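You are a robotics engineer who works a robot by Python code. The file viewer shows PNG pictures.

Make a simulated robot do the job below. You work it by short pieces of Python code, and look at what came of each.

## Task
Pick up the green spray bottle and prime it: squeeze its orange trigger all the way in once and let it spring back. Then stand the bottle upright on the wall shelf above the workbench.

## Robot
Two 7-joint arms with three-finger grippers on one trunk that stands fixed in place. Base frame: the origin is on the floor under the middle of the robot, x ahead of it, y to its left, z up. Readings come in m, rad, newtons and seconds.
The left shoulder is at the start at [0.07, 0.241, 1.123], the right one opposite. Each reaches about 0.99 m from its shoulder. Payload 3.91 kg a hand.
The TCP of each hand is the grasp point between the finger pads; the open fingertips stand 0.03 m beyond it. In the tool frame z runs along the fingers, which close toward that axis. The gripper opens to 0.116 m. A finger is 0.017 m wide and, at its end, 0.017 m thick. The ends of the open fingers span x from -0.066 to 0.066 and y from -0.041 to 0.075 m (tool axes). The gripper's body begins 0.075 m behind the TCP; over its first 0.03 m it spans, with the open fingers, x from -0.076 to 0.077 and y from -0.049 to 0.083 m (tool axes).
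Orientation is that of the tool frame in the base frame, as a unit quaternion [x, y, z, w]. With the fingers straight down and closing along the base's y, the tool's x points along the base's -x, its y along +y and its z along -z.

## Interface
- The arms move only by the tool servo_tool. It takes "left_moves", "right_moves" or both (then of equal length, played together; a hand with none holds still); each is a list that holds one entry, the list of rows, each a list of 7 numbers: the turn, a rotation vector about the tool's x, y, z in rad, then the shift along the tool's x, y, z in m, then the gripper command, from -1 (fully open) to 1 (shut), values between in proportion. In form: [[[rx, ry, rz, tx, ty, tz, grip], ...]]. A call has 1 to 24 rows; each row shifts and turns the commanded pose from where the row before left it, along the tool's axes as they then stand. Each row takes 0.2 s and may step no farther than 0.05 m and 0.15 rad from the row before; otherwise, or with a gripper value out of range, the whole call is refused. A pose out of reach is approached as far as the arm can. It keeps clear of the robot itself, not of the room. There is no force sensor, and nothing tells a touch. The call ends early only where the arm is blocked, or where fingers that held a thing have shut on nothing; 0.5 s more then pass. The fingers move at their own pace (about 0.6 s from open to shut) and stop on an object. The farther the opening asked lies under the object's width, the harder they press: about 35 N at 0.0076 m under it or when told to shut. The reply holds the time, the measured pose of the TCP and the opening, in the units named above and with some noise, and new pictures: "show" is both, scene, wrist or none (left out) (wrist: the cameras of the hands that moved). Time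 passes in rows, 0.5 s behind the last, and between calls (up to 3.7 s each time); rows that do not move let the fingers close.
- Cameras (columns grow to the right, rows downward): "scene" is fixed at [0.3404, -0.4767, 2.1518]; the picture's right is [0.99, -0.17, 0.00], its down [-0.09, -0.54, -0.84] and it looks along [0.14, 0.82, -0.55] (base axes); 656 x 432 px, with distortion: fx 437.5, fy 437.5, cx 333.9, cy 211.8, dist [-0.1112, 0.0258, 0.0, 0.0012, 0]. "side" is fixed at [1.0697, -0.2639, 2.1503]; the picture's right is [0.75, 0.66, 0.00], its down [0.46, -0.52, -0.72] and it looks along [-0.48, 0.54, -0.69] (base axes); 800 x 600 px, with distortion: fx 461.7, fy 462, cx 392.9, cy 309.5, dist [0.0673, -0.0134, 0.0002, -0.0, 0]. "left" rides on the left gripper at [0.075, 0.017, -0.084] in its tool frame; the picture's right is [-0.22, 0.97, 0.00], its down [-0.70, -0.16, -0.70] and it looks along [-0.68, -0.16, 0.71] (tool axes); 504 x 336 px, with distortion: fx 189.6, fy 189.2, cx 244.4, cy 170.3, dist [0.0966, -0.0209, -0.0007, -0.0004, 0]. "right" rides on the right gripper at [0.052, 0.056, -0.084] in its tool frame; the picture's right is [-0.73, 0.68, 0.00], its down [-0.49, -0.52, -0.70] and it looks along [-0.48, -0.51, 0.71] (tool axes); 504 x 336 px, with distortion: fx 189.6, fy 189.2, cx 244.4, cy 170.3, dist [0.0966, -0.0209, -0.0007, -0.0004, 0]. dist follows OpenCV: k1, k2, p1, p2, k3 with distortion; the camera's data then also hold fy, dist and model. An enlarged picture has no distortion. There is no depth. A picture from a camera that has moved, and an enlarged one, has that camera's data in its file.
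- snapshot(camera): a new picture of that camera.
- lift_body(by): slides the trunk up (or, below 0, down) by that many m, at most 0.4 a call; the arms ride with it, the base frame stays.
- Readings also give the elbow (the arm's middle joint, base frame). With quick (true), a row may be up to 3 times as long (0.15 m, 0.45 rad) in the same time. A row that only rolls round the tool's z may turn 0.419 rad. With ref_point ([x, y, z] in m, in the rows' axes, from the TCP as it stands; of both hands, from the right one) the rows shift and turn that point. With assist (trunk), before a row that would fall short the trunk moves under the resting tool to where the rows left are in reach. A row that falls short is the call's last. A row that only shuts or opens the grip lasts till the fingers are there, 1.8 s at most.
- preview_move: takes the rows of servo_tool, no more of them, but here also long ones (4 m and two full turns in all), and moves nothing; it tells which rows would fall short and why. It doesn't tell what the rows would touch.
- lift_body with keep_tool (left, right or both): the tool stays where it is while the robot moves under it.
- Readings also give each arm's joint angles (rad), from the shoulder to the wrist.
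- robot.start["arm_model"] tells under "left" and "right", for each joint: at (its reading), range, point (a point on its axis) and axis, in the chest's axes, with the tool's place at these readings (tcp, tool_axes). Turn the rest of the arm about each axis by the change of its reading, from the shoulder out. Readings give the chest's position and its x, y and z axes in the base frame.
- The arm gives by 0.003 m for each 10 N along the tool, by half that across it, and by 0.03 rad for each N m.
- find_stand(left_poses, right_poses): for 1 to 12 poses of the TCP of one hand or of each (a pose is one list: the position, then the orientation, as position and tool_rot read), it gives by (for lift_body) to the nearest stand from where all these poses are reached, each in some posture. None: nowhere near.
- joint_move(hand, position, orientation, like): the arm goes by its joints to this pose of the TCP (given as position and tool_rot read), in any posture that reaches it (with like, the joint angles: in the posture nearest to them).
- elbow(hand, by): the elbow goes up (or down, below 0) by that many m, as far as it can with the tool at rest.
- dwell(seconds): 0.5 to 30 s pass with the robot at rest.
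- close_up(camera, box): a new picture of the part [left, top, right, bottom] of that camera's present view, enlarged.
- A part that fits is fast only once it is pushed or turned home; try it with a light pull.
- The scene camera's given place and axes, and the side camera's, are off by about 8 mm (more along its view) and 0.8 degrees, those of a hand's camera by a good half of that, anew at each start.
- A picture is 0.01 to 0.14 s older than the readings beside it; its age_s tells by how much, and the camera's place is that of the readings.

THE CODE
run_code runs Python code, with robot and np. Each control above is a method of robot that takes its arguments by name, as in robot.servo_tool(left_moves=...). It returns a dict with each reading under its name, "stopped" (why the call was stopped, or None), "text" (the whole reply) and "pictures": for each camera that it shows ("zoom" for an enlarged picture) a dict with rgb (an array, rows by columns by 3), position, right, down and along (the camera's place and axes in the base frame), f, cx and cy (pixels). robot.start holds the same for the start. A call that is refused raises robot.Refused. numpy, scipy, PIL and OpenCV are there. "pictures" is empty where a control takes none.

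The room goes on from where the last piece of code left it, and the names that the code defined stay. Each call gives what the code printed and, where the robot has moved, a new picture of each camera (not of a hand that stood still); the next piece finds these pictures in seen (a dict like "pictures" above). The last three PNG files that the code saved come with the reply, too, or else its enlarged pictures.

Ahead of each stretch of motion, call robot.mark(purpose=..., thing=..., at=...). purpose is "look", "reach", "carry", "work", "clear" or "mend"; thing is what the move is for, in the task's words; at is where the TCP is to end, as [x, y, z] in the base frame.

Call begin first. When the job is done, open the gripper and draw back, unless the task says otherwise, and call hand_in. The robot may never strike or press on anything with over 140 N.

Request:
begin()

```text
The code runs in /workdir/runs/start0.
t: 0.0
left_position: [0.6131, 0.241, 1.4004]
left_tool_rot: [-0.001, 1.0, 0.0, 0.0]
left_finger_gap: 0.1161
left_joint angles: [2.667, 0.066, 0.187, 0.677, 0.955, -2.658, 1.182]
left_elbow: [0.2653, 0.26, 1.4352]
right_position: [0.6138, -0.2414, 1.2804]
right_tool_rot: [-0.001, 1.0, 0.0, 0.0]
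right_finger_gap: 0.116
right_joint angles: [2.798, 0.155, 0.22, 1.21, 0.431, -1.977, 0.799]
right_elbow: [0.2233, -0.2927, 1.4579]
trunk travel left (down, up): [-0.66, 0.18]
chest position: [0.0045, 0.0012, 1.1244]
chest axes: [[1.0, 0.0, -0.0039], [0.0, 1.0, 0.0001], [0.0039, -0.0001, 1.0]]
at 0 s; pictures: scene, right, left, side
```

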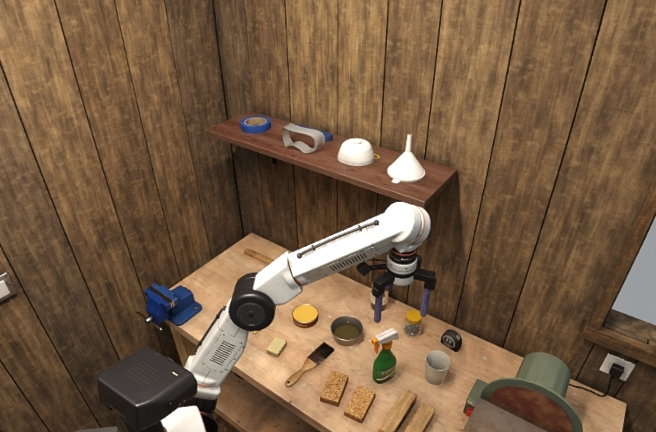

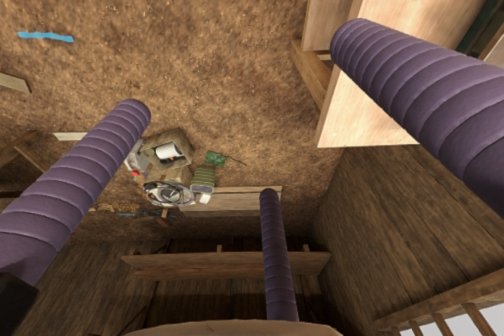

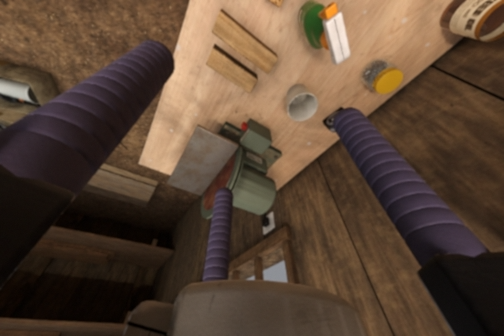

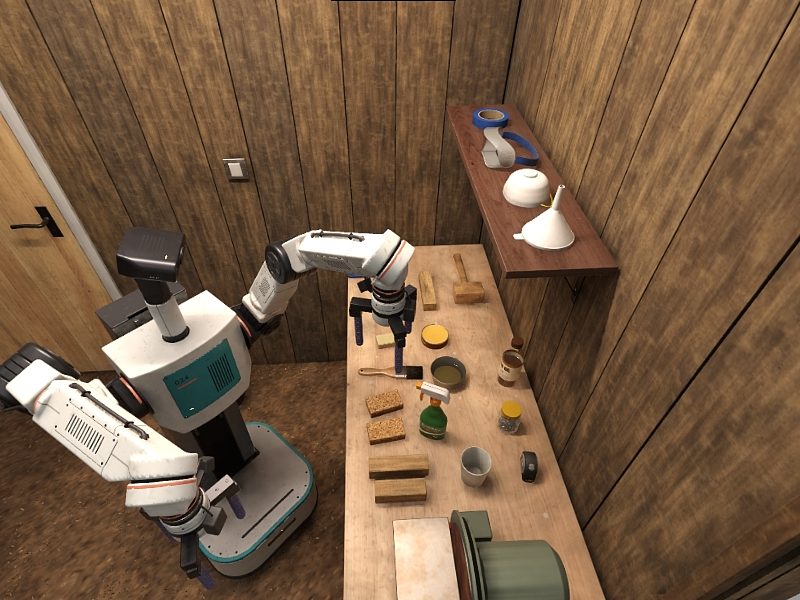

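```python
print(robot.start.keys())
print(robot.start['arm_model'])
for k,v in robot.start['pictures'].items():
    print(k,{a:b for a,b in v.items() if a!='rgb'})
z1=robot.close_up(camera='scene',box=[340,305,440,400])
z2=robot.close_up(camera='side',box=[385,360,485,450])
for z in (z1,z2):
    print({a:b for a,b in z['pictures']['zoom'].items() if a!='rgb'}, z['pictures']['zoom']['rgb'].shape)
z3=robot.close_up(camera='left',box=[270,0,380,80])
```

```text
dict_keys(['stopped', 'text', 't', 'left_position', 'left_tool_rot', 'left_finger_gap', 'left_joint angles', 'left_elbow', 'right_position', 'right_tool_rot', 'right_finger_gap', 'right_joint angles', 'right_elbow', 'trunk travel left (down, up)', 'chest position', 'chest axes', 'pictures', 'arm_model'])
{'left': {'at': [2.66634, 0.06702, 0.18605, 0.67666, 0.954, -2.65779, 1.18229], 'range': [[-1.15192, 2.96706], [-0.40143, 2.56563], [-2.56563, 2.56563], [0.03491, 2.51327], [-2.86234, 2.86234], [-2.86234, 2.86234], [-3.00197, 3.00197]], 'point': [[0.0656, 0.1652, 0.0006], [0.0656, 0.2411, 0.0006], [0.1159, 0.2485, 0.0993], [0.2619, 0.2599, 0.3155], [0.3617, 0.258, 0.3971], [0.6017, 0.2413, 0.5086], [0.6021, 0.2412, 0.4536]], 'axis': [[0.0, -1.0, 0.0001], [-0.891, 0.0, 0.454], [-0.453, -0.0671, -0.889], [0.1349, 0.9805, -0.1428], [-0.9051, 0.0633, -0.4206], [-0.8052, -0.3281, 0.494], [-0.0077, 0.0001, 1.0]], 'slides': [False, False, False, False, False, False, False], 'tcp': [0.6034, 0.2412, 0.2836], 'tool_axes': [[-1.0, -0.0002, -0.0077], [-0.0002, 1.0, -0.0001], [0.0077, -0.0001, -1.0]]}, 'right': {'at': [2.79811, 0.15621, 0.22061, 1.21021, 0.43092, -1.97781, 0.79884], 'range': [[-1.15192, 2.96706], [-0.40143, 2.56563], [-2.56563, 2.56563], [0.03491, 2.51327], [-2.86234, 2.86234], [-2.86234, 2.86234], [-3.00197, 3.00197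]], 'point': [[0.0656, -0.165, 0.0006], [0.0656, -0.2409, 0.0006], [0.1021, -0.2582, 0.1041], [0.2176, -0.2914, 0.3359], [0.3402, -0.2803, 0.3744], [0.602, -0.2412, 0.3889], [0.6024, -0.2412, 0.3339]], 'axis': [[0.0, -1.0, 0.0001], [0.9429, 0.0, -0.333], [0.3289, -0.1555, 0.9315], [-0.1557, 0.9639, 0.2159], [0.9876, 0.1473, 0.0546], [0.624, -0.6045, -0.4952], [0.008, 0.0, -1.0]], 'slides': [False, False, False, False, False, False, False], 'tcp': [0.6038, -0.2412, 0.1639], 'tool_axes': [[-1.0, 0.0007, -0.008], [0.0007, 1.0, 0.0], [0.008, 0.0, -1.0]]}}
scene {'position': array([ 0.3404, -0.4767,  2.1518]), 'right': array([ 0.9852, -0.1711,  0.    ]), 'down': array([-0.094 , -0.5409, -0.8358]), 'along': array([ 0.143 ,  0.8235, -0.549 ]), 'f': 437.5, 'cx': 333.9, 'cy': 211.8, 'fy': 437.5, 'dist': array([-0.1112,  0.0258,  0.    ,  0.0012,  0.    ]), 'model': 'radial', 'age_s': 0.05}
right {'position': array([ 0.5612, -0.1857,  1.3662]), 'right': array([0.7312, 0.6821, 0.0008]), 'down': array([ 0.4867, -0.5225,  0.7   ]), 'along': array([ 0.4779, -0.5115, -0.7141]), 'f': 189.6, 'cx': 244.4, 'cy': 170.3, 'fy': 189.2, 'dist': array([ 0.0966, -0.0209, -0.0007, -0.0004,  0.    ]), 'model': 'radial', 'age_s': 0.024}
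left {'position': array([0.5403, 0.2597, 1.4849]), 'right': array([ 2.248e-01,  9.744e-01, -1.000e-04]), 'down': array([ 0.6968, -0.1607,  0.699 ]), 'along': array([ 0.6812, -0.1572, -0.715 ]), 'f': 189.6, 'cx': 244.4, 'cy': 170.3, 'fy': 189.2, 'dist': array([ 0.0966, -0.0209, -0.0007, -0.0004,  0.    ]), 'model': 'radial', 'age_s': 0.025}
side {'position': array([ 1.0697, -0.2639,  2.1503]), 'right': array([0.7504, 0.661 , 0.    ]), 'down': array([ 0.457 , -0.5188, -0.7225]), 'along': array([-0.4775,  0.5422, -0.6914]), 'f': 461.7, 'cx': 392.9, 'cy': 309.5, 'fy': 462.0, 'dist': array([ 0.0673, -0.0134,  0.0002, -0.    ,  0.    ]), 'model': 'radial', 'age_s': 0.075}
{'position': array([ 0.3404, -0.4767,  2.1518]), 'right': array([ 0.9852, -0.1711,  0.    ]), 'down': array([-0.094 , -0.5409, -0.8358]), 'along': array([ 0.143 ,  0.8235, -0.549 ]), 'f': 1922.1, 'cx': 75.5, 'cy': -411.8, 'age_s': 0.05} (437, 656, 3)
{'position': array([ 1.0697, -0.2639,  2.1503]), 'right': array([0.7504, 0.661 , 0.    ]), 'down': array([ 0.457 , -0.5188, -0.7225]), 'along': array([-0.4775,  0.5422, -0.6914]), 'f': 3112.0, 'cx': 117.2, 'cy': -339.2, 'age_s': 0.075} (602, 800, 3)
at 0 s; pictures: 002_zoom.png, 003_zoom.png, 004_zoom.png
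```

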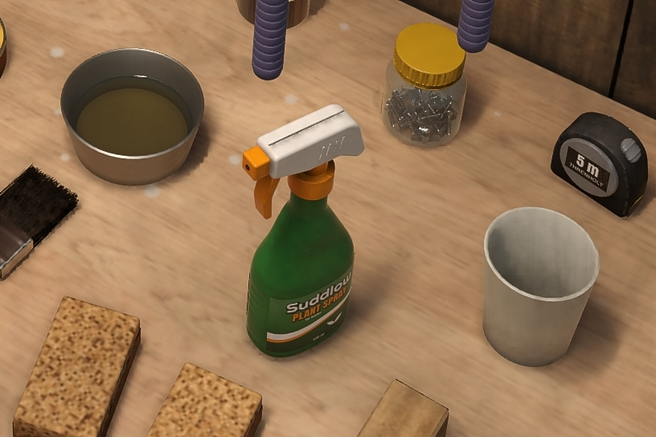

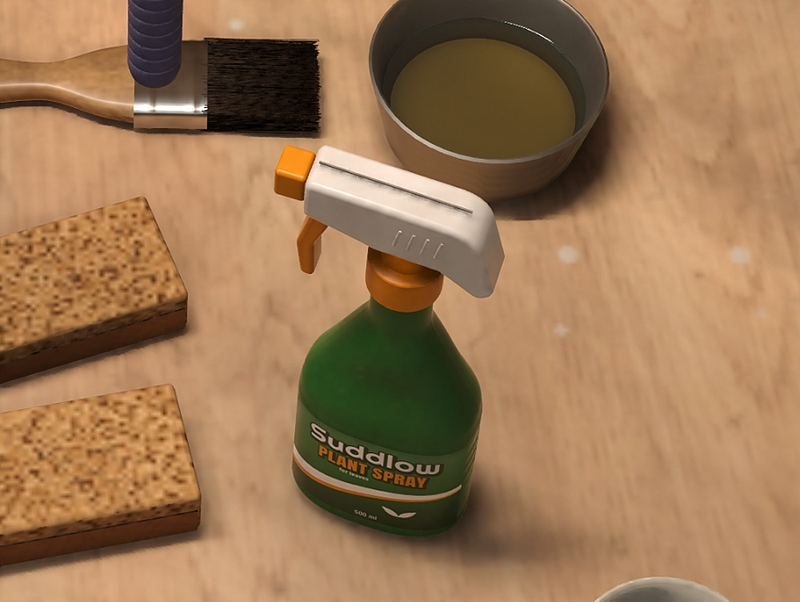

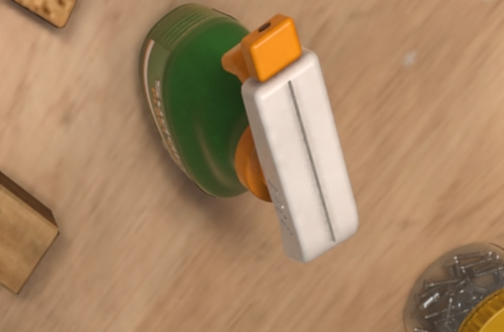

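```python
import cv2
from PIL import Image
from scipy.spatial.transform import Rotation as Rot
Z1,Z2,Z3=[z['pictures']['zoom'] for z in (z1,z2,z3)]
P0=robot.start['pictures']
def ray(c,u,v):
    K=np.array([[c['f'],0,c['cx']],[0,c.get('fy',c['f']),c['cy']],[0,0,1]])
    if 'dist' in c:
        p=cv2.undistortPointsIter(np.array([[[u,v]]],float),K,np.array(c['dist'],float),None,None,(3,100,1e-9))[0,0]
    else:
        p=[(u-c['cx'])/c['f'],(v-c['cy'])/c['f']]
    d=p[0]*np.array(c['right'])+p[1]*np.array(c['down'])+np.array(c['along'])
    return np.array(c['position']),d/np.linalg.norm(d)
def tri(*obs):
    A=np.zeros((3,3));b=np.zeros(3);R=[]
    for c,u,v in obs:
        o,d=ray(c,u,v);M=np.eye(3)-np.outer(d,d);A+=M;b+=M@o;R.append((o,M))
    p=np.linalg.solve(A,b)
    return p,[round(float(np.linalg.norm(M@(p-o))),4) for o,M in R]
def onz(c,u,v,z):
    o,d=ray(c,u,v);return o+d*(z-o[2])/d[2]
def proj(c,P):
    P=np.atleast_2d(P)-np.array(c['position'])
    X=np.stack([P@c['right'],P@c['down'],P@c['along']],1)
    K=np.array([[c['f'],0,c['cx']],[0,c.get('fy',c['f']),c['cy']],[0,0,1]])
    d=np.array(c.get('dist',np.zeros(5)),float)
    return cv2.projectPoints(X,np.zeros(3),np.zeros(3),K,d)[0][:,0]
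np.set_printoptions(precision=4,suppress=True)
Z4=robot.close_up(camera='scene',box=[195,95,475,225])['pictures']['zoom']
Z5=robot.close_up(camera='side',box=[420,90,640,300])['pictures']['zoom']
Z6=robot.close_up(camera='side',box=[320,230,600,530])['pictures']['zoom']
```

```text
at 0 s; pictures: 005_zoom.png, 006_zoom.png, 007_zoom.png
```

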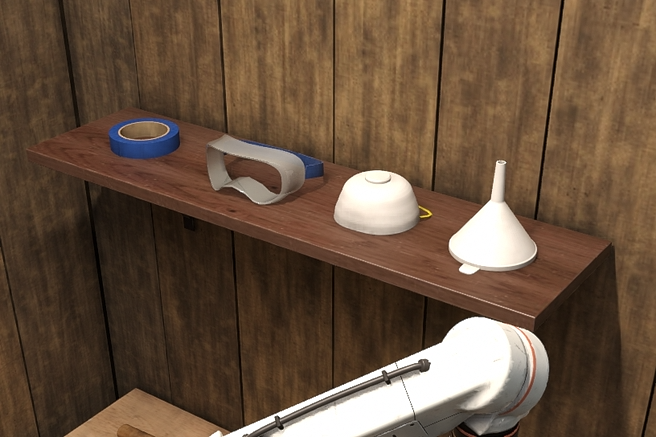

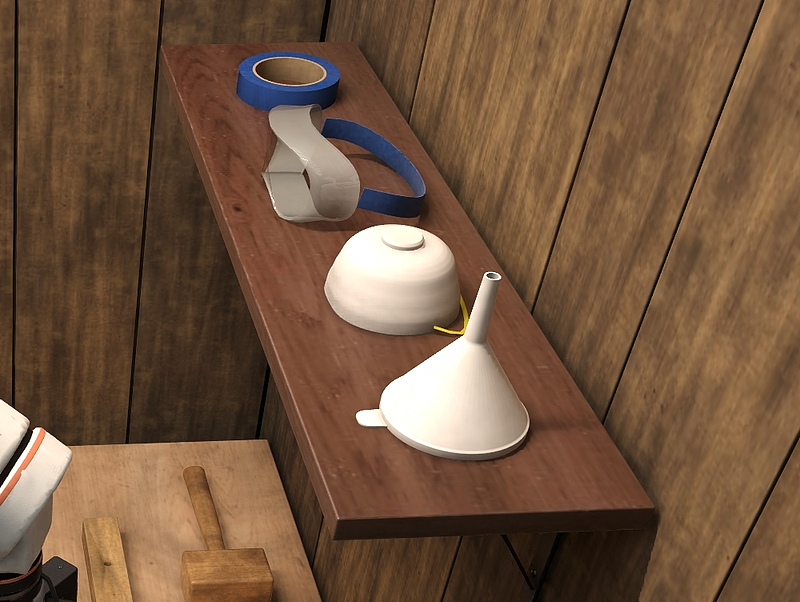

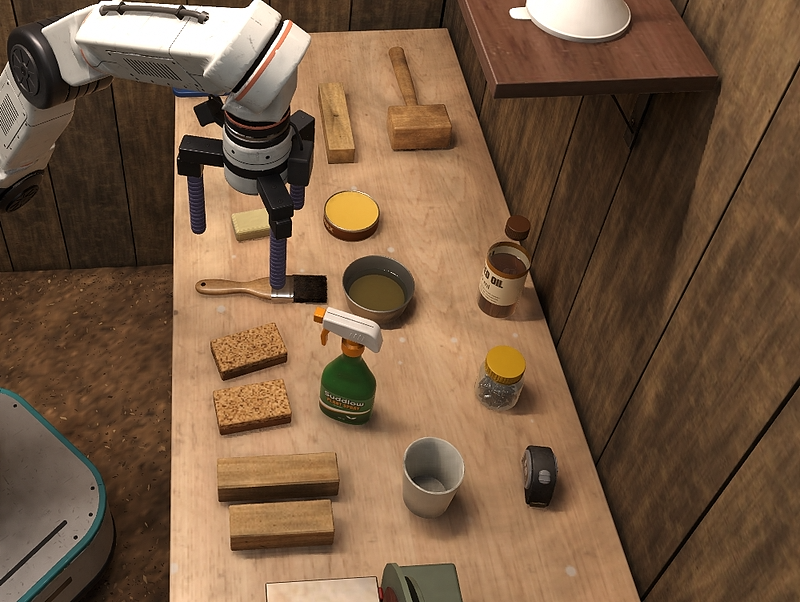

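```python
print('shelf near front',tri((Z4,535,317),(Z5,337,519)))
print('shelf near back',tri((Z4,612,241),(Z5,655,508)))
print('shelf far front',tri((Z4,27,149),(Z5,162,44)))
print('shelf far back',tri((Z4,130,107),(Z5,355,42)))
print('funnel top',tri((Z4,501,162),(Z5,492,275)))
print('funnel tab',tri((Z4,466,272),(Z5,358,417)))
print('mask top',tri((Z4,377,175),(Z5,402,238)))
print('tape top',tri((Z4,144,129),(Z5,289,70)))
print('head line front',tri((Z1,268,146),(Z2,320,162),(Z3,290,81)))
print('head line back',tri((Z1,343,111),(Z2,472,211),(Z3,335,241)))
print('head line front',tri((Z1,268,146),(Z2,320,162)))
print('head line back',tri((Z1,343,111),(Z2,472,211)))
print('nozzle hole',tri((Z1,248,167),(Z3,264,26)))
print('trigger tip',tri((Z1,267,217),(Z2,307,272)))
print('jar lid',tri((Z1,430,45),(Z6,506,361)))
print('cup rim',tri((Z1,541,251),(Z6,434,460)))
print('bench far back',tri((Z4,136,389),(Z5,266,440)))
```

```text
shelf near front (array([0.7489, 0.4591, 1.535 ]), [0.0023, 0.0023])
shelf near back (array([0.9158, 0.6264, 1.5329]), [0.0024, 0.0024])
shelf far front (array([0.1304, 1.0762, 1.542 ]), [0.0095, 0.0095])
shelf far back (array([0.2923, 1.246 , 1.5379]), [0.0085, 0.0085])
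funnel top (array([0.751 , 0.6285, 1.6582]), [0.0042, 0.0042])
funnel tab (array([0.6982, 0.5709, 1.5399]), [0.0042, 0.0042])
mask top (array([0.623 , 0.7508, 1.5963]), [0.0034, 0.0034])
tape top (array([0.3154, 1.0588, 1.5666]), [0.0068, 0.0068])
head line front (array([0.618 , 0.3759, 1.1177]), [0.0044, 0.0022, 0.0025])
head line back (array([0.6778, 0.3998, 1.1135]), [0.0045, 0.0022, 0.0025])
head line front (array([0.6191, 0.3716, 1.1221]), [0.0028, 0.0028])
head line back (array([0.6791, 0.3952, 1.1187]), [0.0027, 0.0027])
nozzle hole (array([0.6054, 0.3744, 1.096 ]), [0.0028, 0.0028])
trigger tip (array([0.6209, 0.3658, 1.0545]), [0.0021, 0.0021])
jar lid (array([0.8116, 0.5596, 0.9869]), [0.002, 0.002])
cup rim (array([0.8233, 0.3522, 0.9937]), [0.0043, 0.0043])
bench far back (array([0.2384, 1.2854, 0.909 ]), [0.0081, 0.0081])
at 0 s; pictures: none, as the robot has not moved
```

```python
Z7=robot.close_up(camera='scene',box=[340,200,460,330])['pictures']['zoom']
Z8=robot.close_up(camera='side',box=[330,260,440,380])['pictures']['zoom']
Z9=robot.close_up(camera='side',box=[120,450,270,600])['pictures']['zoom']
```

```text
at 0 s; pictures: 008_zoom.png, 009_zoom.png, 010_zoom.png
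```

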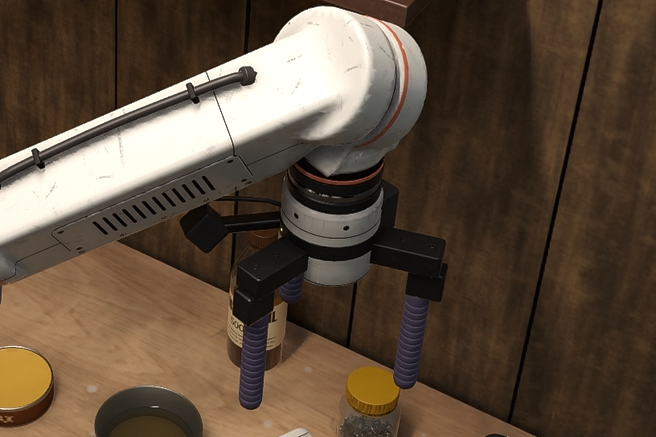

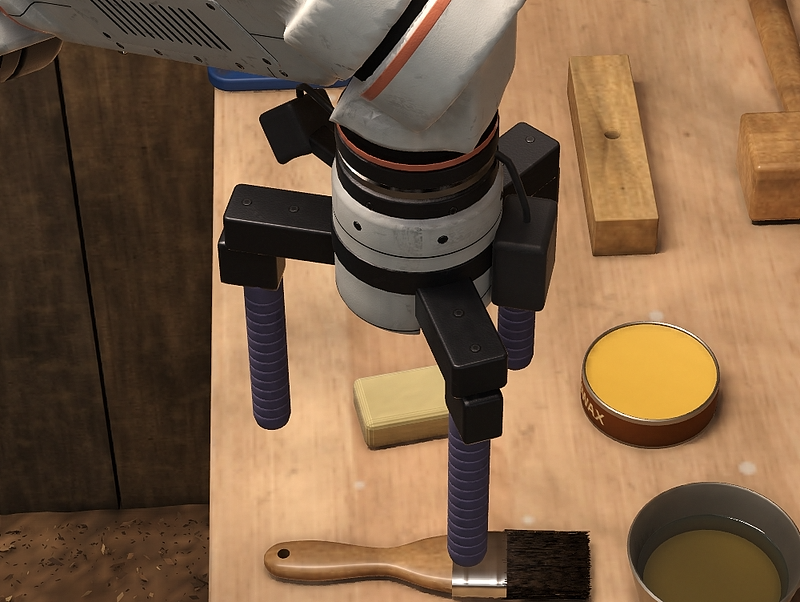

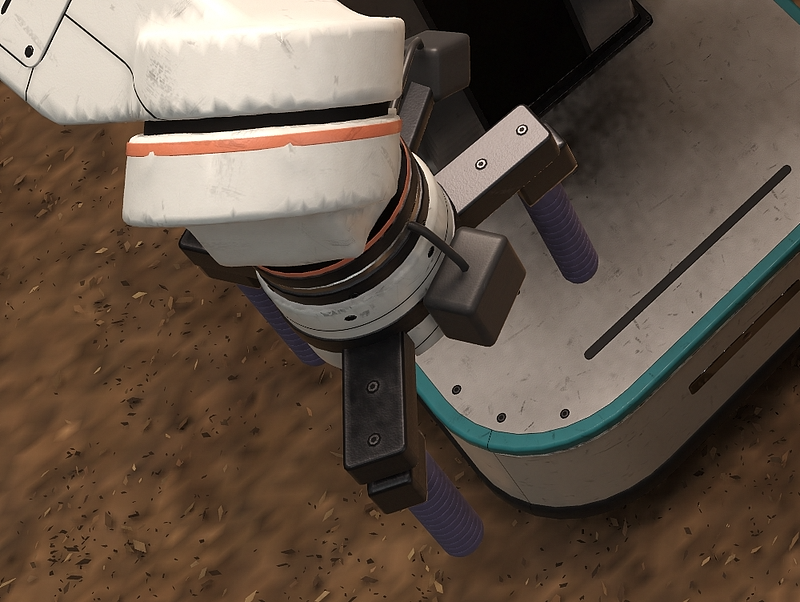

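```python
from scipy.optimize import least_squares
S=robot.start
def T(r,h): return np.array(r[h+'_position']),Rot.from_quat(r[h+'_tool_rot']).as_matrix()
def fing(gap,z=0.0215):
    r=gap/2+0.0085
    return np.array([[0,r,z],[.866*r,-r/2,z],[-.866*r,-r/2,z]])
pl,Rl=T(S,'left');pr,Rr=T(S,'right')
FL=pl+fing(.116)@Rl.T;FR=pr+fing(.116)@Rr.T
print(proj(Z7,FL),proj(Z8,FL),proj(Z9,FR),proj(P0['left'],FL),proj(P0['right'],FR))
Za=robot.close_up(camera='scene',box=[355,322,415,387])['pictures']['zoom']
Zb=robot.close_up(camera='side',box=[400,375,470,445])['pictures']['zoom']
Zc=robot.close_up(camera='left',box=[130,0,430,220])['pictures']['zoom']
```

```text
[[281.1975 295.3714]
 [240.6702 402.6201]
 [397.2263 381.4462]] [[515.8962 362.189 ]
 [273.372  422.4814]
 [469.015  556.5564]] [[583.7104 276.2154]
 [321.6129 359.4956]
 [467.7814 547.8482]] [[348.871  118.6447]
 [144.5119  54.1663]
 [221.0907 197.9098]] [[338.6267  56.4282]
 [139.1002 119.7637]
 [266.0932 197.4059]]
at 0 s; pictures: 011_zoom.png, 012_zoom.png, 013_zoom.png
```

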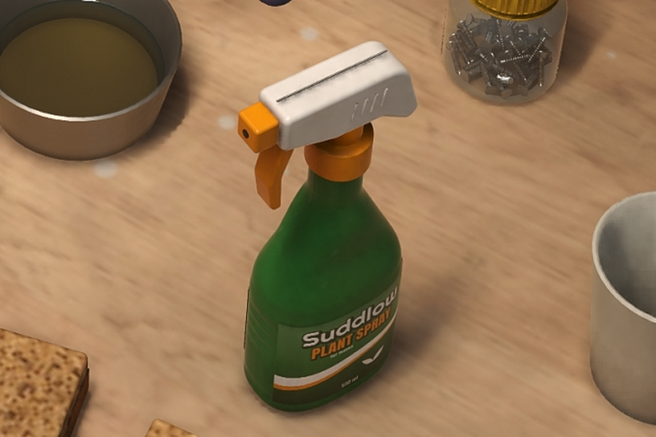

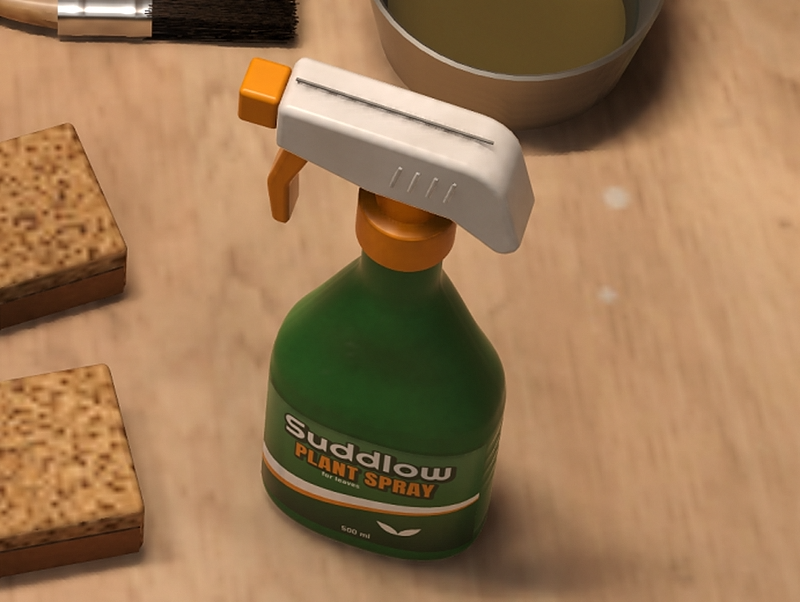

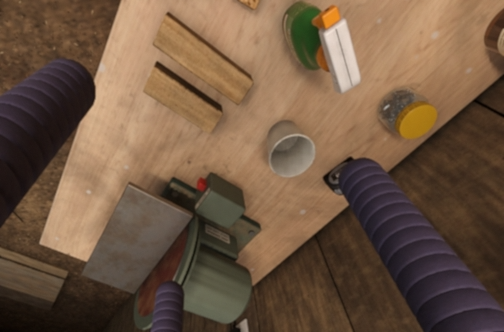

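```python
for nm,c,pts in [('Z1',Z1,[(290,99),(236,160),(152,191),(65,157),(345,27),(497,114),(53,23)]),('Z2',Z2,[(568,254),(561,330),(740,255),(237,26),(763,314)]),('Z3',Z3,[(409,59)]),('Z8',Z8,[(747,468),(656,316),(360,485)]),('Z6',Z6,[(571,571),(220,309),(458,300)]),('Zc',Zc,[(88,192),(411,43),(448,25),(364,24)])]:
    for p in pts: print(nm,p,onz(c,*p,0.905))
Zd=robot.close_up(camera='left',box=[190,0,300,110])['pictures']['zoom']
Ze=robot.close_up(camera='side',box=[350,380,470,520])['pictures']['zoom']
Zf=robot.close_up(camera='scene',box=[270,325,440,432])['pictures']['zoom']
```

```text
Z1 (290, 99) [0.709  0.5915 0.905 ]
Z1 (236, 160) [0.6488 0.5367 0.905 ]
Z1 (152, 191) [0.5752 0.5179 0.905 ]
Z1 (65, 157) [0.5123 0.5635 0.905 ]
Z1 (345, 27) [0.778  0.6626 0.905 ]
Z1 (497, 114) [0.8748 0.5462 0.905 ]
Z1 (53, 23) [0.5266 0.7111 0.905 ]
Z2 (568, 254) [0.6466 0.5457 0.905 ]
Z2 (561, 330) [0.6694 0.5081 0.905 ]
Z2 (740, 255) [0.7092 0.6001 0.905 ]
Z2 (237, 26) [0.436  0.5491 0.905 ]
Z2 (763, 314) [0.7361 0.5788 0.905 ]
Z3 (409, 59) [0.6658 0.5099 0.905 ]
Z8 (747, 468) [0.5212 0.6877 0.905 ]
Z8 (656, 316) [0.381  0.7651 0.905 ]
Z8 (360, 485) [0.3267 0.4954 0.905 ]
Z6 (571, 571) [1.0279 0.3912 0.905 ]
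Z6 (220, 309) [0.386 0.397 0.905]
Z6 (458, 300) [0.6701 0.672  0.905 ]
Zc (88, 192) [ 0.8454 -0.0745  0.905 ]
Zc (411, 43) [0.7074 0.5653 0.905 ]
Zc (448, 25) [0.6952 0.6154 0.905 ]
Zc (364, 24) [0.6646 0.4883 0.905 ]
at 0 s; pictures: 014_zoom.png, 015_zoom.png, 016_zoom.png
```

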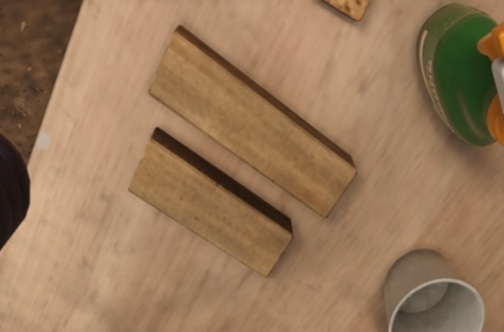

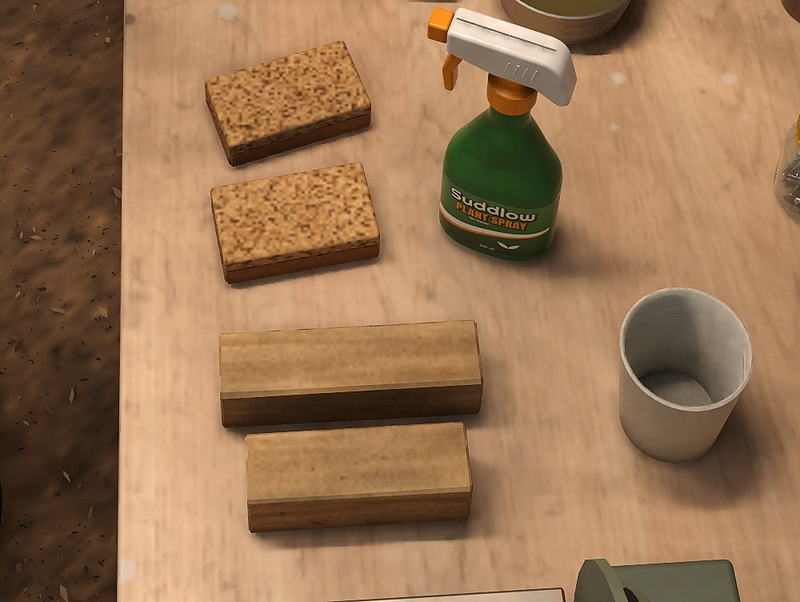

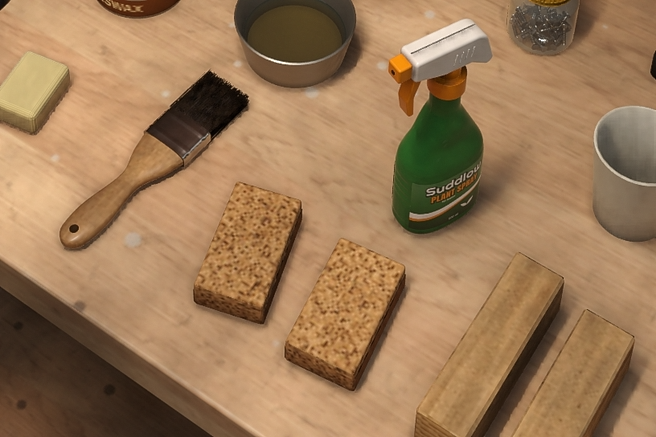

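```python
def corr(c,x):
    # x: shift (cam axes), rotvec (cam axes)
    A=np.stack([c['right'],c['down'],c['along']],1)
    A2=A@Rot.from_rotvec(x[3:6]).as_matrix()
    d=dict(c);d['position']=np.array(c['position'])+A@x[:3];d['right'],d['down'],d['along']=A2.T
    return d
sc,sd,lf=0,1,2
pts={
'sh_nf':[(sc,Z4,535,317),(sd,Z5,337,519)],
'sh_nb':[(sc,Z4,612,241),(sd,Z5,655,508)],
'sh_ff':[(sc,Z4,27,149),(sd,Z5,162,44)],
'sh_fb':[(sc,Z4,130,107),(sd,Z5,355,42)],
'funnel':[(sc,Z4,501,162),(sd,Z5,492,275)],
'tab':[(sc,Z4,466,272),(sd,Z5,358,417)],
'mask':[(sc,Z4,377,175),(sd,Z5,402,238)],
'tape':[(sc,Z4,144,129),(sd,Z5,289,70)],
'hf':[(sc,Za,277,101),(sd,Zb,297,80),(lf,Z3,290,81)],
'hb':[(sc,Za,386,51),(sd,Zb,493,143),(lf,Z3,335,241)],
'noz':[(sc,Za,245,133),(lf,Z3,264,26)],
'ttip':[(sc,Za,272,205),(sd,Zb,281,218)],
'jar':[(sc,Z1,430,45),(sd,Z6,506,361),(lf,Zc,417,121)],
'cup':[(sc,Z1,541,251),(sd,Ze,686,349),(lf,Zc,291,156)],
'b_fb':[(sc,Z4,136,389),(sd,Z5,266,440)],
'b_1':[(sc,Z1,290,99),(sd,Z2,740,255)],
'b_2':[(sc,Z1,236,160),(sd,Z2,568,254)],
'b_3':[(lf,Z3,409,59),(sd,Z2,561,330)],
'b_4':[(sc,Zf,132,240),(sd,Ze,227,12)],
'b_5':[(lf,Zd,42,142),(sd,Ze,126,570)],
'b_6':[(sc,Zf,55,158),(sd,Z8,360,485)],
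'brush':[(sc,Zf,74,228),(sd,Z8,284,552)],
'w1':[(sc,Zf,519,252),(sd,Ze,476,320),(lf,Zd,357,171)],
'w2':[(sc,Zf,564,279),(sd,Ze,483,381),(lf,Zd,326,218)],
'w3':[(sc,Zf,586,309),(sd,Ze,465,422),(lf,Zd,293,234)],
'w4':[(sc,Zf,634,338),(sd,Ze,472,487),(lf,Zd,266,277)],
'w5':[(sc,Zf,416,411),(sd,Ze,219,334),(lf,Zd,175,31)],
'w6':[(sd,Ze,220,395),(lf,Zd,148,92)],
}
known=[(sc,Z7,251,397,FL[1]),(sc,Z7,405,377,FL[2]),(sc,Z7,290,292,FL[0]),(sd,Z8,272,411,FL[1]),(sd,Z8,467,547,FL[2]),(sd,Z8,516,353,FL[0]),(sd,Z9,579,264,FR[0]),(sd,Z9,459,533,FR[2])]
names=list(pts)
X0=np.array([tri(*[o[1:] for o in pts[n]])[0] for n in names])
def res(x):
    C=x[:18].reshape(3,6);X=x[20:].reshape(-1,3);r=[]
    for n,P in zip(names,X):
        for k,c,u,v in pts[n]:
            r+=list((proj(corr(c,C[k]),P)[0]-[u,v])/1.5)
        if n.startswith('b_'): r.append((P[2]-x[18])/.0005)
        if n.startswith('sh_'): r.append((P[2]-x[19])/.0005)
    for k,c,u,v,P in known:
        r+=list((proj(corr(c,C[k]),P)[0]-[u,v])/2.5)
    for k in range(3):
        s=[1,1,.55][k]
        r+=list(C[k,:3]/(s*np.array([.006,.006,.01])))+list(C[k,3:]/(s*.01))
    return np.array(r)
sol=least_squares(res,np.r_[np.zeros(18),.905,1.535,X0.ravel()],x_scale=.01)
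CC=sol.x[:18].reshape(3,6);print(CC,sol.x[18:20],np.sqrt(np.mean(sol.fun**2)),np.abs(sol.fun).max())
XP=dict(zip(names,sol.x[20:].reshape(-1,3)))
cov=np.linalg.inv(sol.jac.T@sol.jac);sg=np.sqrt(np.diag(cov))
for i,n in enumerate(names):print(n,XP[n],sg[20+3*i:23+3*i])
```

```text
[[-0.0009  0.002  -0.0132  0.0017 -0.0067  0.001 ]
 [-0.0007 -0.002   0.0025 -0.0067  0.0008 -0.0068]
 [-0.003  -0.001  -0.005  -0.0015  0.0039 -0.0049]] [0.876  1.5288] 0.3801468618709101 1.3163732480716857
sh_nf [0.746  0.465  1.5288] [0.0014 0.0026 0.0022]
sh_nb [0.9134 0.6328 1.5288] [0.0016 0.0033 0.0022]
sh_ff [0.111  1.1    1.5289] [0.0039 0.0068 0.0022]
sh_fb [0.2779 1.2658 1.5288] [0.0036 0.0078 0.0023]
funnel [0.7466 0.635  1.6546] [0.0017 0.0038 0.0025]
tab [0.6939 0.5789 1.5335] [0.0017 0.0035 0.0027]
mask [0.6168 0.76   1.5898] [0.0021 0.0046 0.0028]
tape [0.3021 1.0758 1.5573] [0.0036 0.0073 0.0035]
hf [0.6154 0.3818 1.103 ] [0.0012 0.0021 0.0025]
hb [0.6763 0.4059 1.1   ] [0.0012 0.0022 0.0025]
noz [0.5986 0.3747 1.0922] [0.0014 0.0024 0.0032]
ttip [0.6161 0.3783 1.0315] [0.0014 0.0024 0.003 ]
jar [0.8098 0.5755 0.9636] [0.0022 0.0044 0.005 ]
cup [0.8252 0.3631 0.9658] [0.0015 0.0027 0.0038]
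b_fb [0.2189 1.3236 0.876 ] [0.0043 0.0093 0.0041]
b_1 [0.7065 0.6156 0.876 ] [0.0019 0.0041 0.0041]
b_2 [0.6435 0.5592 0.8761] [0.0019 0.0039 0.0041]
b_3 [0.6667 0.5215 0.8761] [0.0017 0.0036 0.0041]
b_4 [0.3798 0.4072 0.876 ] [0.0023 0.0034 0.0041]
b_5 [0.6304 0.0525 0.876 ] [0.0017 0.0019 0.0041]
b_6 [0.3186 0.5055 0.876 ] [0.0026 0.0039 0.0041]
brush [0.3299 0.4176 0.8914] [0.0026 0.0039 0.0049]
w1 [0.7003 0.311  0.9191] [0.0015 0.0025 0.0038]
w2 [0.7305 0.2808 0.9185] [0.0015 0.0024 0.0038]
w3 [0.7388 0.2514 0.9179] [0.0015 0.0023 0.0038]
w4 [0.7691 0.2204 0.9193] [0.0015 0.0022 0.0038]
w5 [0.5801 0.1913 0.9179] [0.0016 0.0021 0.0037]
w6 [0.6105 0.1605 0.9196] [0.0016 0.002  0.0039]
at 0 s; pictures: none, as the robot has not moved
```

```python
from PIL import ImageDraw
cZa,cZb,cZ3=corr(Za,CC[0]),corr(Zb,CC[1]),corr(Z3,CC[2])
u=XP['hf']-XP['hb'];u[2]=0;u/=np.linalg.norm(u);w=np.cross([0,0,1],u)
print(u,np.degrees(np.arctan2(u[1],u[0])))
def onplane(c,px,py,P,n):
    o,d=ray(c,px,py);return o+d*((P-o)@n)/(d@n)
O=XP['hf'].copy();O[2]=.876
def loc(P):return np.array([(P-O)@u,(P-O)@w,P[2]-O[2]])
print('collar',loc(onplane(cZb,407,212,O,w)),loc(onplane(cZa,341,135,O,w)))
def rect(c,O,u,off=0,ur=(-.11,.04),zr=(-.02,.25),s=4000):
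    us=np.arange(ur[1],ur[0],-1/s);zs=np.arange(zr[1],zr[0],-1/s)
    U,Zz=np.meshgrid(us,zs)
    w=np.cross([0,0,1],u)
    P=O+U[...,None]*u+Zz[...,None]*np.array([0,0,1])+off*w
    m=proj(c,P.reshape(-1,3)).reshape(U.shape+(2,)).astype(np.float32)
    im=Image.fromarray(cv2.remap(c['rgb'],m[...,0],m[...,1],cv2.INTER_CUBIC))
    d=ImageDraw.Draw(im,'RGBA')
    for a in np.arange(np.ceil(ur[0]*100),ur[1]*100):
        x=(ur[1]-a/100)*s;d.line([x,0,x,im.size[1]],fill=(255,255,255,70));d.text((x+2,2),str(int(a)))
    for a in np.arange(np.ceil(zr[0]*100),zr[1]*100):
        y=(zr[1]-a/100)*s;d.line([0,y,im.size[0],y],fill=(255,255,255,70));d.text((2,y+1),str(int(a)))
    return im
a,b=rect(cZa,O,u),rect(cZb,O,u)
im=Image.new('RGB',(a.size[0]*2,a.size[1]));im.paste(a,(0,0));im.paste(b,(a.size[0],0));im.save('rect.png')
```

```text
[-0.9301 -0.3673  0.    ] -158.4518866437793
collar [-0.0407 -0.      0.1741] [-0.0417  0.      0.1773]
at 0 s; pictures: rect.png
```

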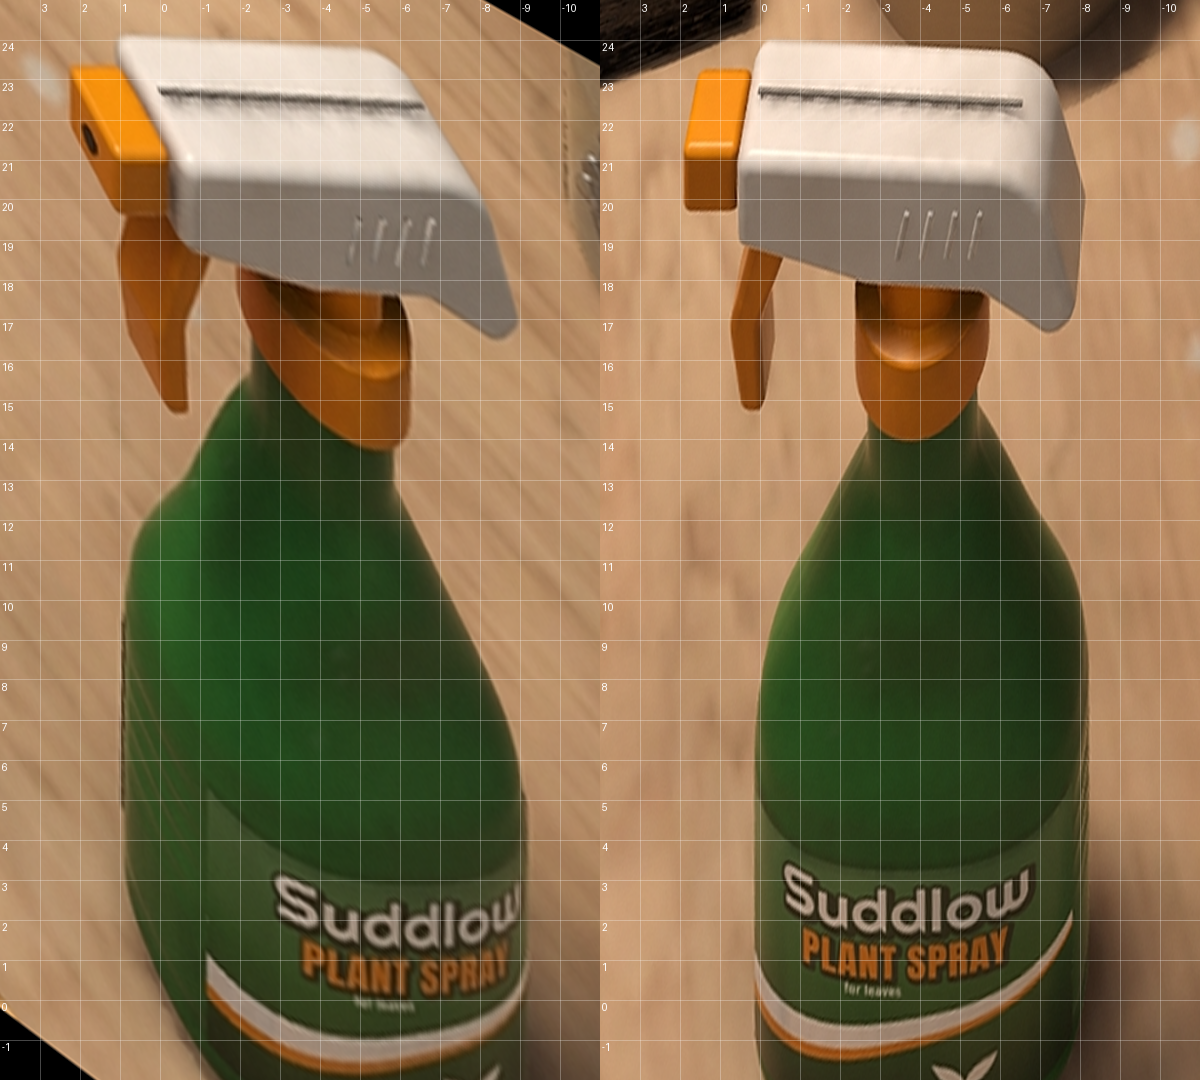

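```python
def rp(c,x,y):
    P=O+(.04-x/4000)*u+np.array([0,0,.25-y/4000]);return (c,*proj(c,P)[0])
def rt(a,b):
    P,e=tri(rp(cZa,*a),rp(cZb,b[0]-600,b[1]));l=loc(P);l[0]+=.0403;return l,e
print('rib1 top',rt((358,218),(907,213)))
print('rib4 top',rt((433,220),(980,213)))
print('tail',rt((500,337),(1050,330)))
print('head front low',rt((185,245),(741,244)))
print('trig tip near',rt((181,412),(754,409)))
print('trig knee near back',rt((186,322),(760,322)))
print('trig top near back',rt((207,257),(781,258)))
print('noz near front top',rt((118,157),(686,153)))
print('noz near front bot',rt((120,213),(686,208)))
print('noz far front top',rt((72,67),(700,70)))
print('P of plant',rt((304,948),(803,930)))
print('l top',rt((446,913),(939,898)))
print('S of spray',rt((437,982),(918,968)))
print('leaf',rt((478,1050),(969,1045)))
print('leaves',rt((385,1005),(872,989)))
for p in [(300,528),(340,547),(390,558),(430,559),(465,548)]:
    l=loc(onz(cZb,*p,.878));l[0]+=.0403;print('base side',l)
for p in [(262,400),(290,412),(330,404),(370,380)]:
    l=loc(onz(cZa,*p,.878));l[0]+=.0403;print('base scene',l)
B0=O-.0403*u;print(B0)
c7,c8=corr(Z7,CC[0]),corr(Z8,CC[1])
def overlay(c,curves,name,scale=1):
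    im=Image.fromarray(c['rgb']);im=im.resize((im.size[0]*scale,im.size[1]*scale),Image.BICUBIC);d=ImageDraw.Draw(im)
    for cv in curves:
        q=(proj(c,cv)+.5)*scale-.5;d.line([tuple(p) for p in q],fill=(255,0,255),width=1)
    if name: im.save(name)
    return im
th=np.linspace(0,2*np.pi,60)
def circ(r,z):return np.stack([r*np.cos(th),r*np.sin(th),0*th+z],1)
cv=[pl+circ(r,z)@Rl.T for r,z in [(.035,-.075),(.035,-.09),(.035,-.13)]]
overlay(c7,cv,'o1.png',2);overlay(c8,cv,'o2.png')
```

```text
rib1 top (array([0.0012, 0.0117, 0.2134]), [0.0001, 0.0001])
rib4 top (array([-0.0168,  0.0121,  0.2137]), [0.0, 0.0])
tail (array([-0.0339,  0.0113,  0.1838]), [0.0, 0.0])
head front low (array([0.0423, 0.0102, 0.204 ]), [0.0003, 0.0003])
trig tip near (array([0.0402, 0.0062, 0.1569]), [0.0, 0.0])
trig knee near back (array([0.0387, 0.006 , 0.1786]), [0.0002, 0.0002])
trig top near back (array([0.0335, 0.006 , 0.1946]), [0.0003, 0.0003])
noz near front top (array([0.0568, 0.0073, 0.2219]), [0.0, 0.0])
noz near front bot (array([0.0566, 0.0078, 0.2089]), [0.0, 0.0])
noz far front top (array([ 0.057 , -0.0069,  0.2232]), [0.0, 0.0])
P of plant (array([0.0243, 0.0228, 0.0545]), [0.0002, 0.0002])
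l top (array([-0.0089,  0.0241,  0.0649]), [0.0, 0.0])
S of spray (array([-0.0044,  0.0268,  0.0527]), [0.0002, 0.0002])
leaf (array([-0.0165,  0.0248,  0.0318]), [0.0006, 0.0006])
leaves (array([0.007 , 0.0255, 0.0451]), [0.0, 0.0])
base side [0.0199 0.0232 0.002 ]
base side [0.0044 0.0255 0.002 ]
base side [-0.0135  0.0236  0.002 ]
base side [-0.0269  0.019   0.002 ]
base side [-0.0374  0.0106  0.002 ]
base scene [0.0385 0.0037 0.002 ]
base scene [0.0303 0.0169 0.002 ]
base scene [0.0099 0.0239 0.002 ]
base scene [-0.0164  0.0232  0.002 ]
[0.6529 0.3966 0.876 ]
at 0 s; pictures: o1.png, o2.png
```

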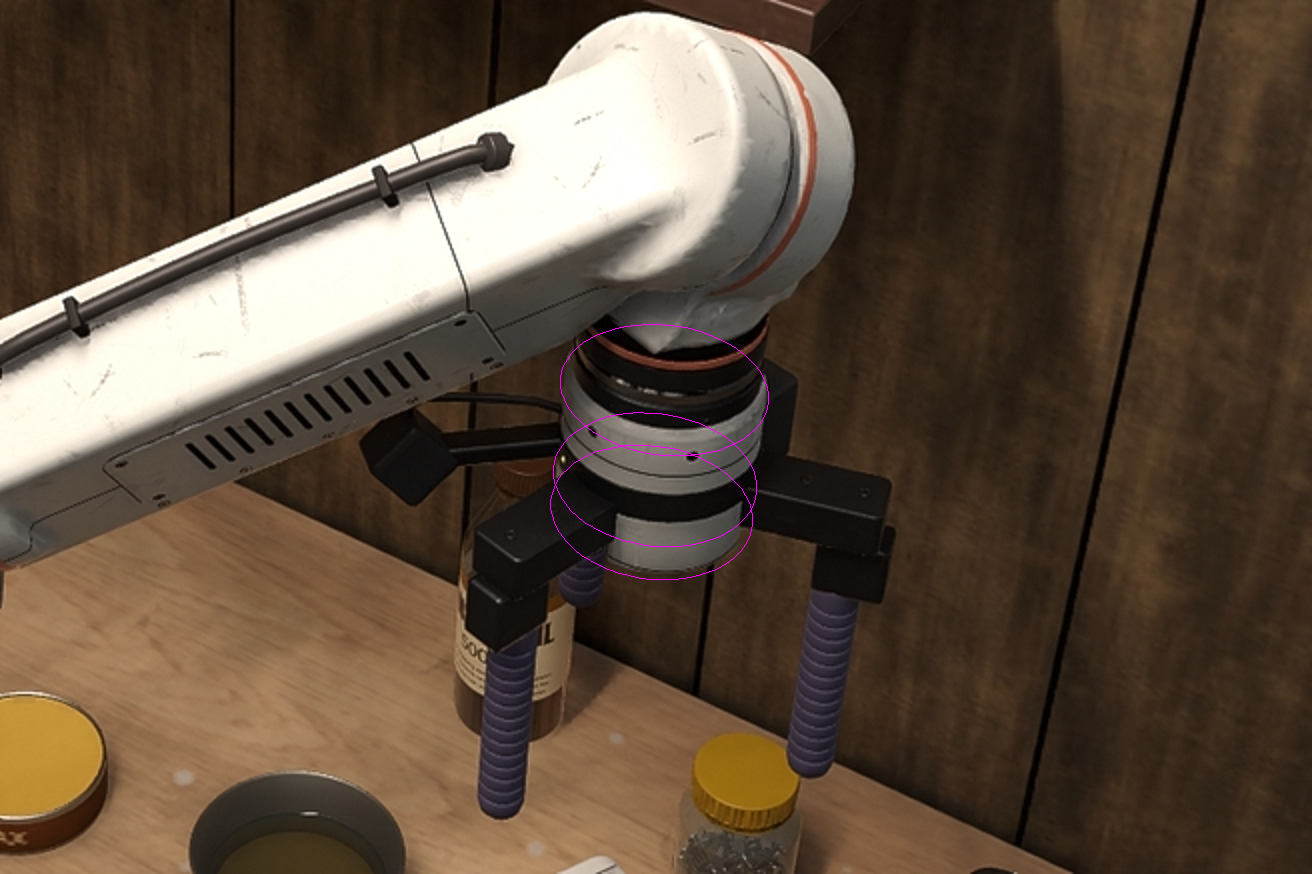

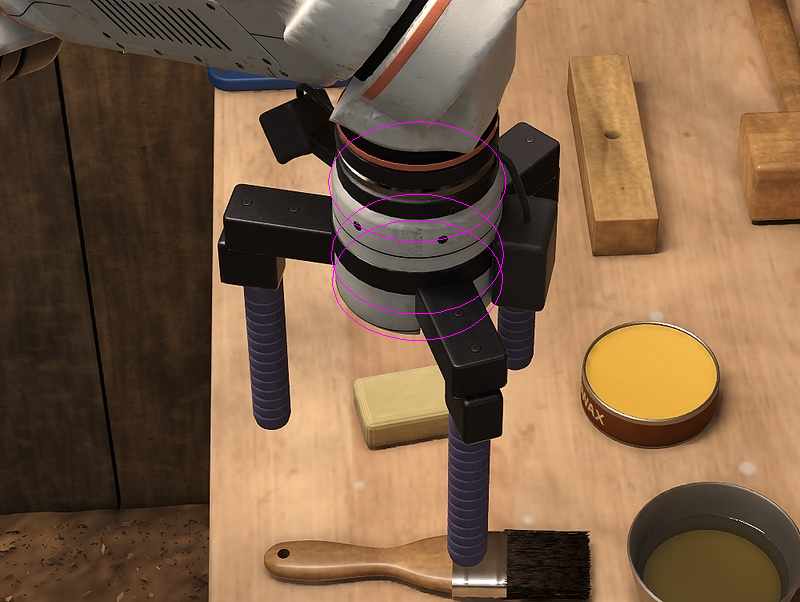

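```python
cZe,cZf=corr(Ze,CC[1]),corr(Zf,CC[0])
def bl(P):return np.array([(P-B0)@u,(P-B0)@w,P[2]-B0[2]])
for n,a,b in [('s1a',(237,182),(343,41)),('s1b',(302,202),(371,103)),('s1c',(265,310),(228,141)),('s1d',(194,287),(206,79)),('s2a',(341,238),(361,163)),('s2b',(406,266),(381,235)),('s2c',(355,375),(223,262)),('s2d',(286,343),(211,188))]:
    P,e=tri((cZf,*a),(cZe,*b));print(n,P,bl(P),e)
for n in ['w1','w2','w5','cup','brush']:print(n,bl(XP[n]))
def tl(P):return (P-pl)@Rl
for n,a,b in [('railC screw1',(403,240),(458,313)),('railC screw2',(432,246),(476,348)),('railB screw2',(255,267),(246,202)),('railC top corner',(445,240),(507,360)),('railC top corner2',(441,259),(453,368)),('carC bottom',(440,301),(466,442)),('railB top corner',(238,265),(237,184)),('railB top c2',(254,280),(224,217)),('carB bottom',(248,324),(222,282))]:
    P,e=tri((c7,*a),(c8,*b));print(n,tl(P),e)
def box(c,ax,h):
    c=np.array(c);ax=np.array(ax);out=[]
    import itertools
    for k in range(3):
        o=[i for i in range(3) if i!=k]
        for s,t in itertools.product([-1,1],[-1,1]):
            m=c+s*h[o[0]]*ax[o[0]]+t*h[o[1]]*ax[o[1]]
            out.append(np.array([m-h[k]*ax[k],m+h[k]*ax[k]]))
    return out
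cl=P0['left'];A=[cl['right'],cl['down'],cl['along']]
cv=box(cl['position']-.013*cl['along'],A,[.012,.012,.011])
cv+=[pl+circ(r,z)@Rl.T for r,z in [(.035,-.17),(.05,-.225)]]
overlay(c7,cv,'o1.png',2);overlay(c8,cv,'o2.png')
```

```text
s1a [0.4779 0.4319 0.9023] [ 0.1498 -0.097   0.0263] [0.0002, 0.0002]
s1b [0.531  0.4018 0.9039] [ 0.1115 -0.0496  0.0279] [0.0009, 0.0009]
s1c [0.4794 0.3035 0.9101] [0.1956 0.0229 0.0341] [0.0029, 0.0029]
s1d [0.4252 0.3375 0.9016] [ 0.2335 -0.0286  0.0256] [0.001, 0.001]
s2a [0.5578 0.3604 0.9025] [ 0.1018 -0.0012  0.0265] [0.0002, 0.0002]
s2b [0.6065 0.3249 0.903 ] [0.0695 0.0496 0.027 ] [0.0004, 0.0004]
s2c [0.5412 0.2347 0.9076] [0.1634 0.1096 0.0316] [0.0007, 0.0007]
s2d [0.4925 0.2734 0.9028] [0.1945 0.0557 0.0268] [0.0004, 0.0004]
w1 [-0.0126  0.0971  0.0431]
w2 [-0.0296  0.1362  0.0425]
w5 [0.1431 0.1642 0.0419]
cup [-0.148   0.0944  0.0898]
brush [ 0.2928 -0.1381  0.0154]
railC screw1 [-0.0442 -0.0256 -0.1043] [0.0001, 0.0001]
railC screw2 [-0.0615 -0.0348 -0.1042] [0.0, 0.0]
railB screw2 [ 0.0616 -0.0357 -0.105 ] [0.0003, 0.0003]
railC top corner [-0.0731 -0.0298 -0.1026] [0.0007, 0.0007]
railC top corner2 [-0.0623 -0.0492 -0.105 ] [0.0, 0.0]
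carC bottom [-0.0676 -0.0469 -0.0644] [0.0001, 0.0001]
railB top corner [ 0.072  -0.0307 -0.1045] [0.0002, 0.0002]
railB top c2 [ 0.0645 -0.0454 -0.1022] [0.0007, 0.0007]
carB bottom [ 0.067  -0.0472 -0.0645] [0.0008, 0.0008]
at 0 s; pictures: o1.png, o2.png
```

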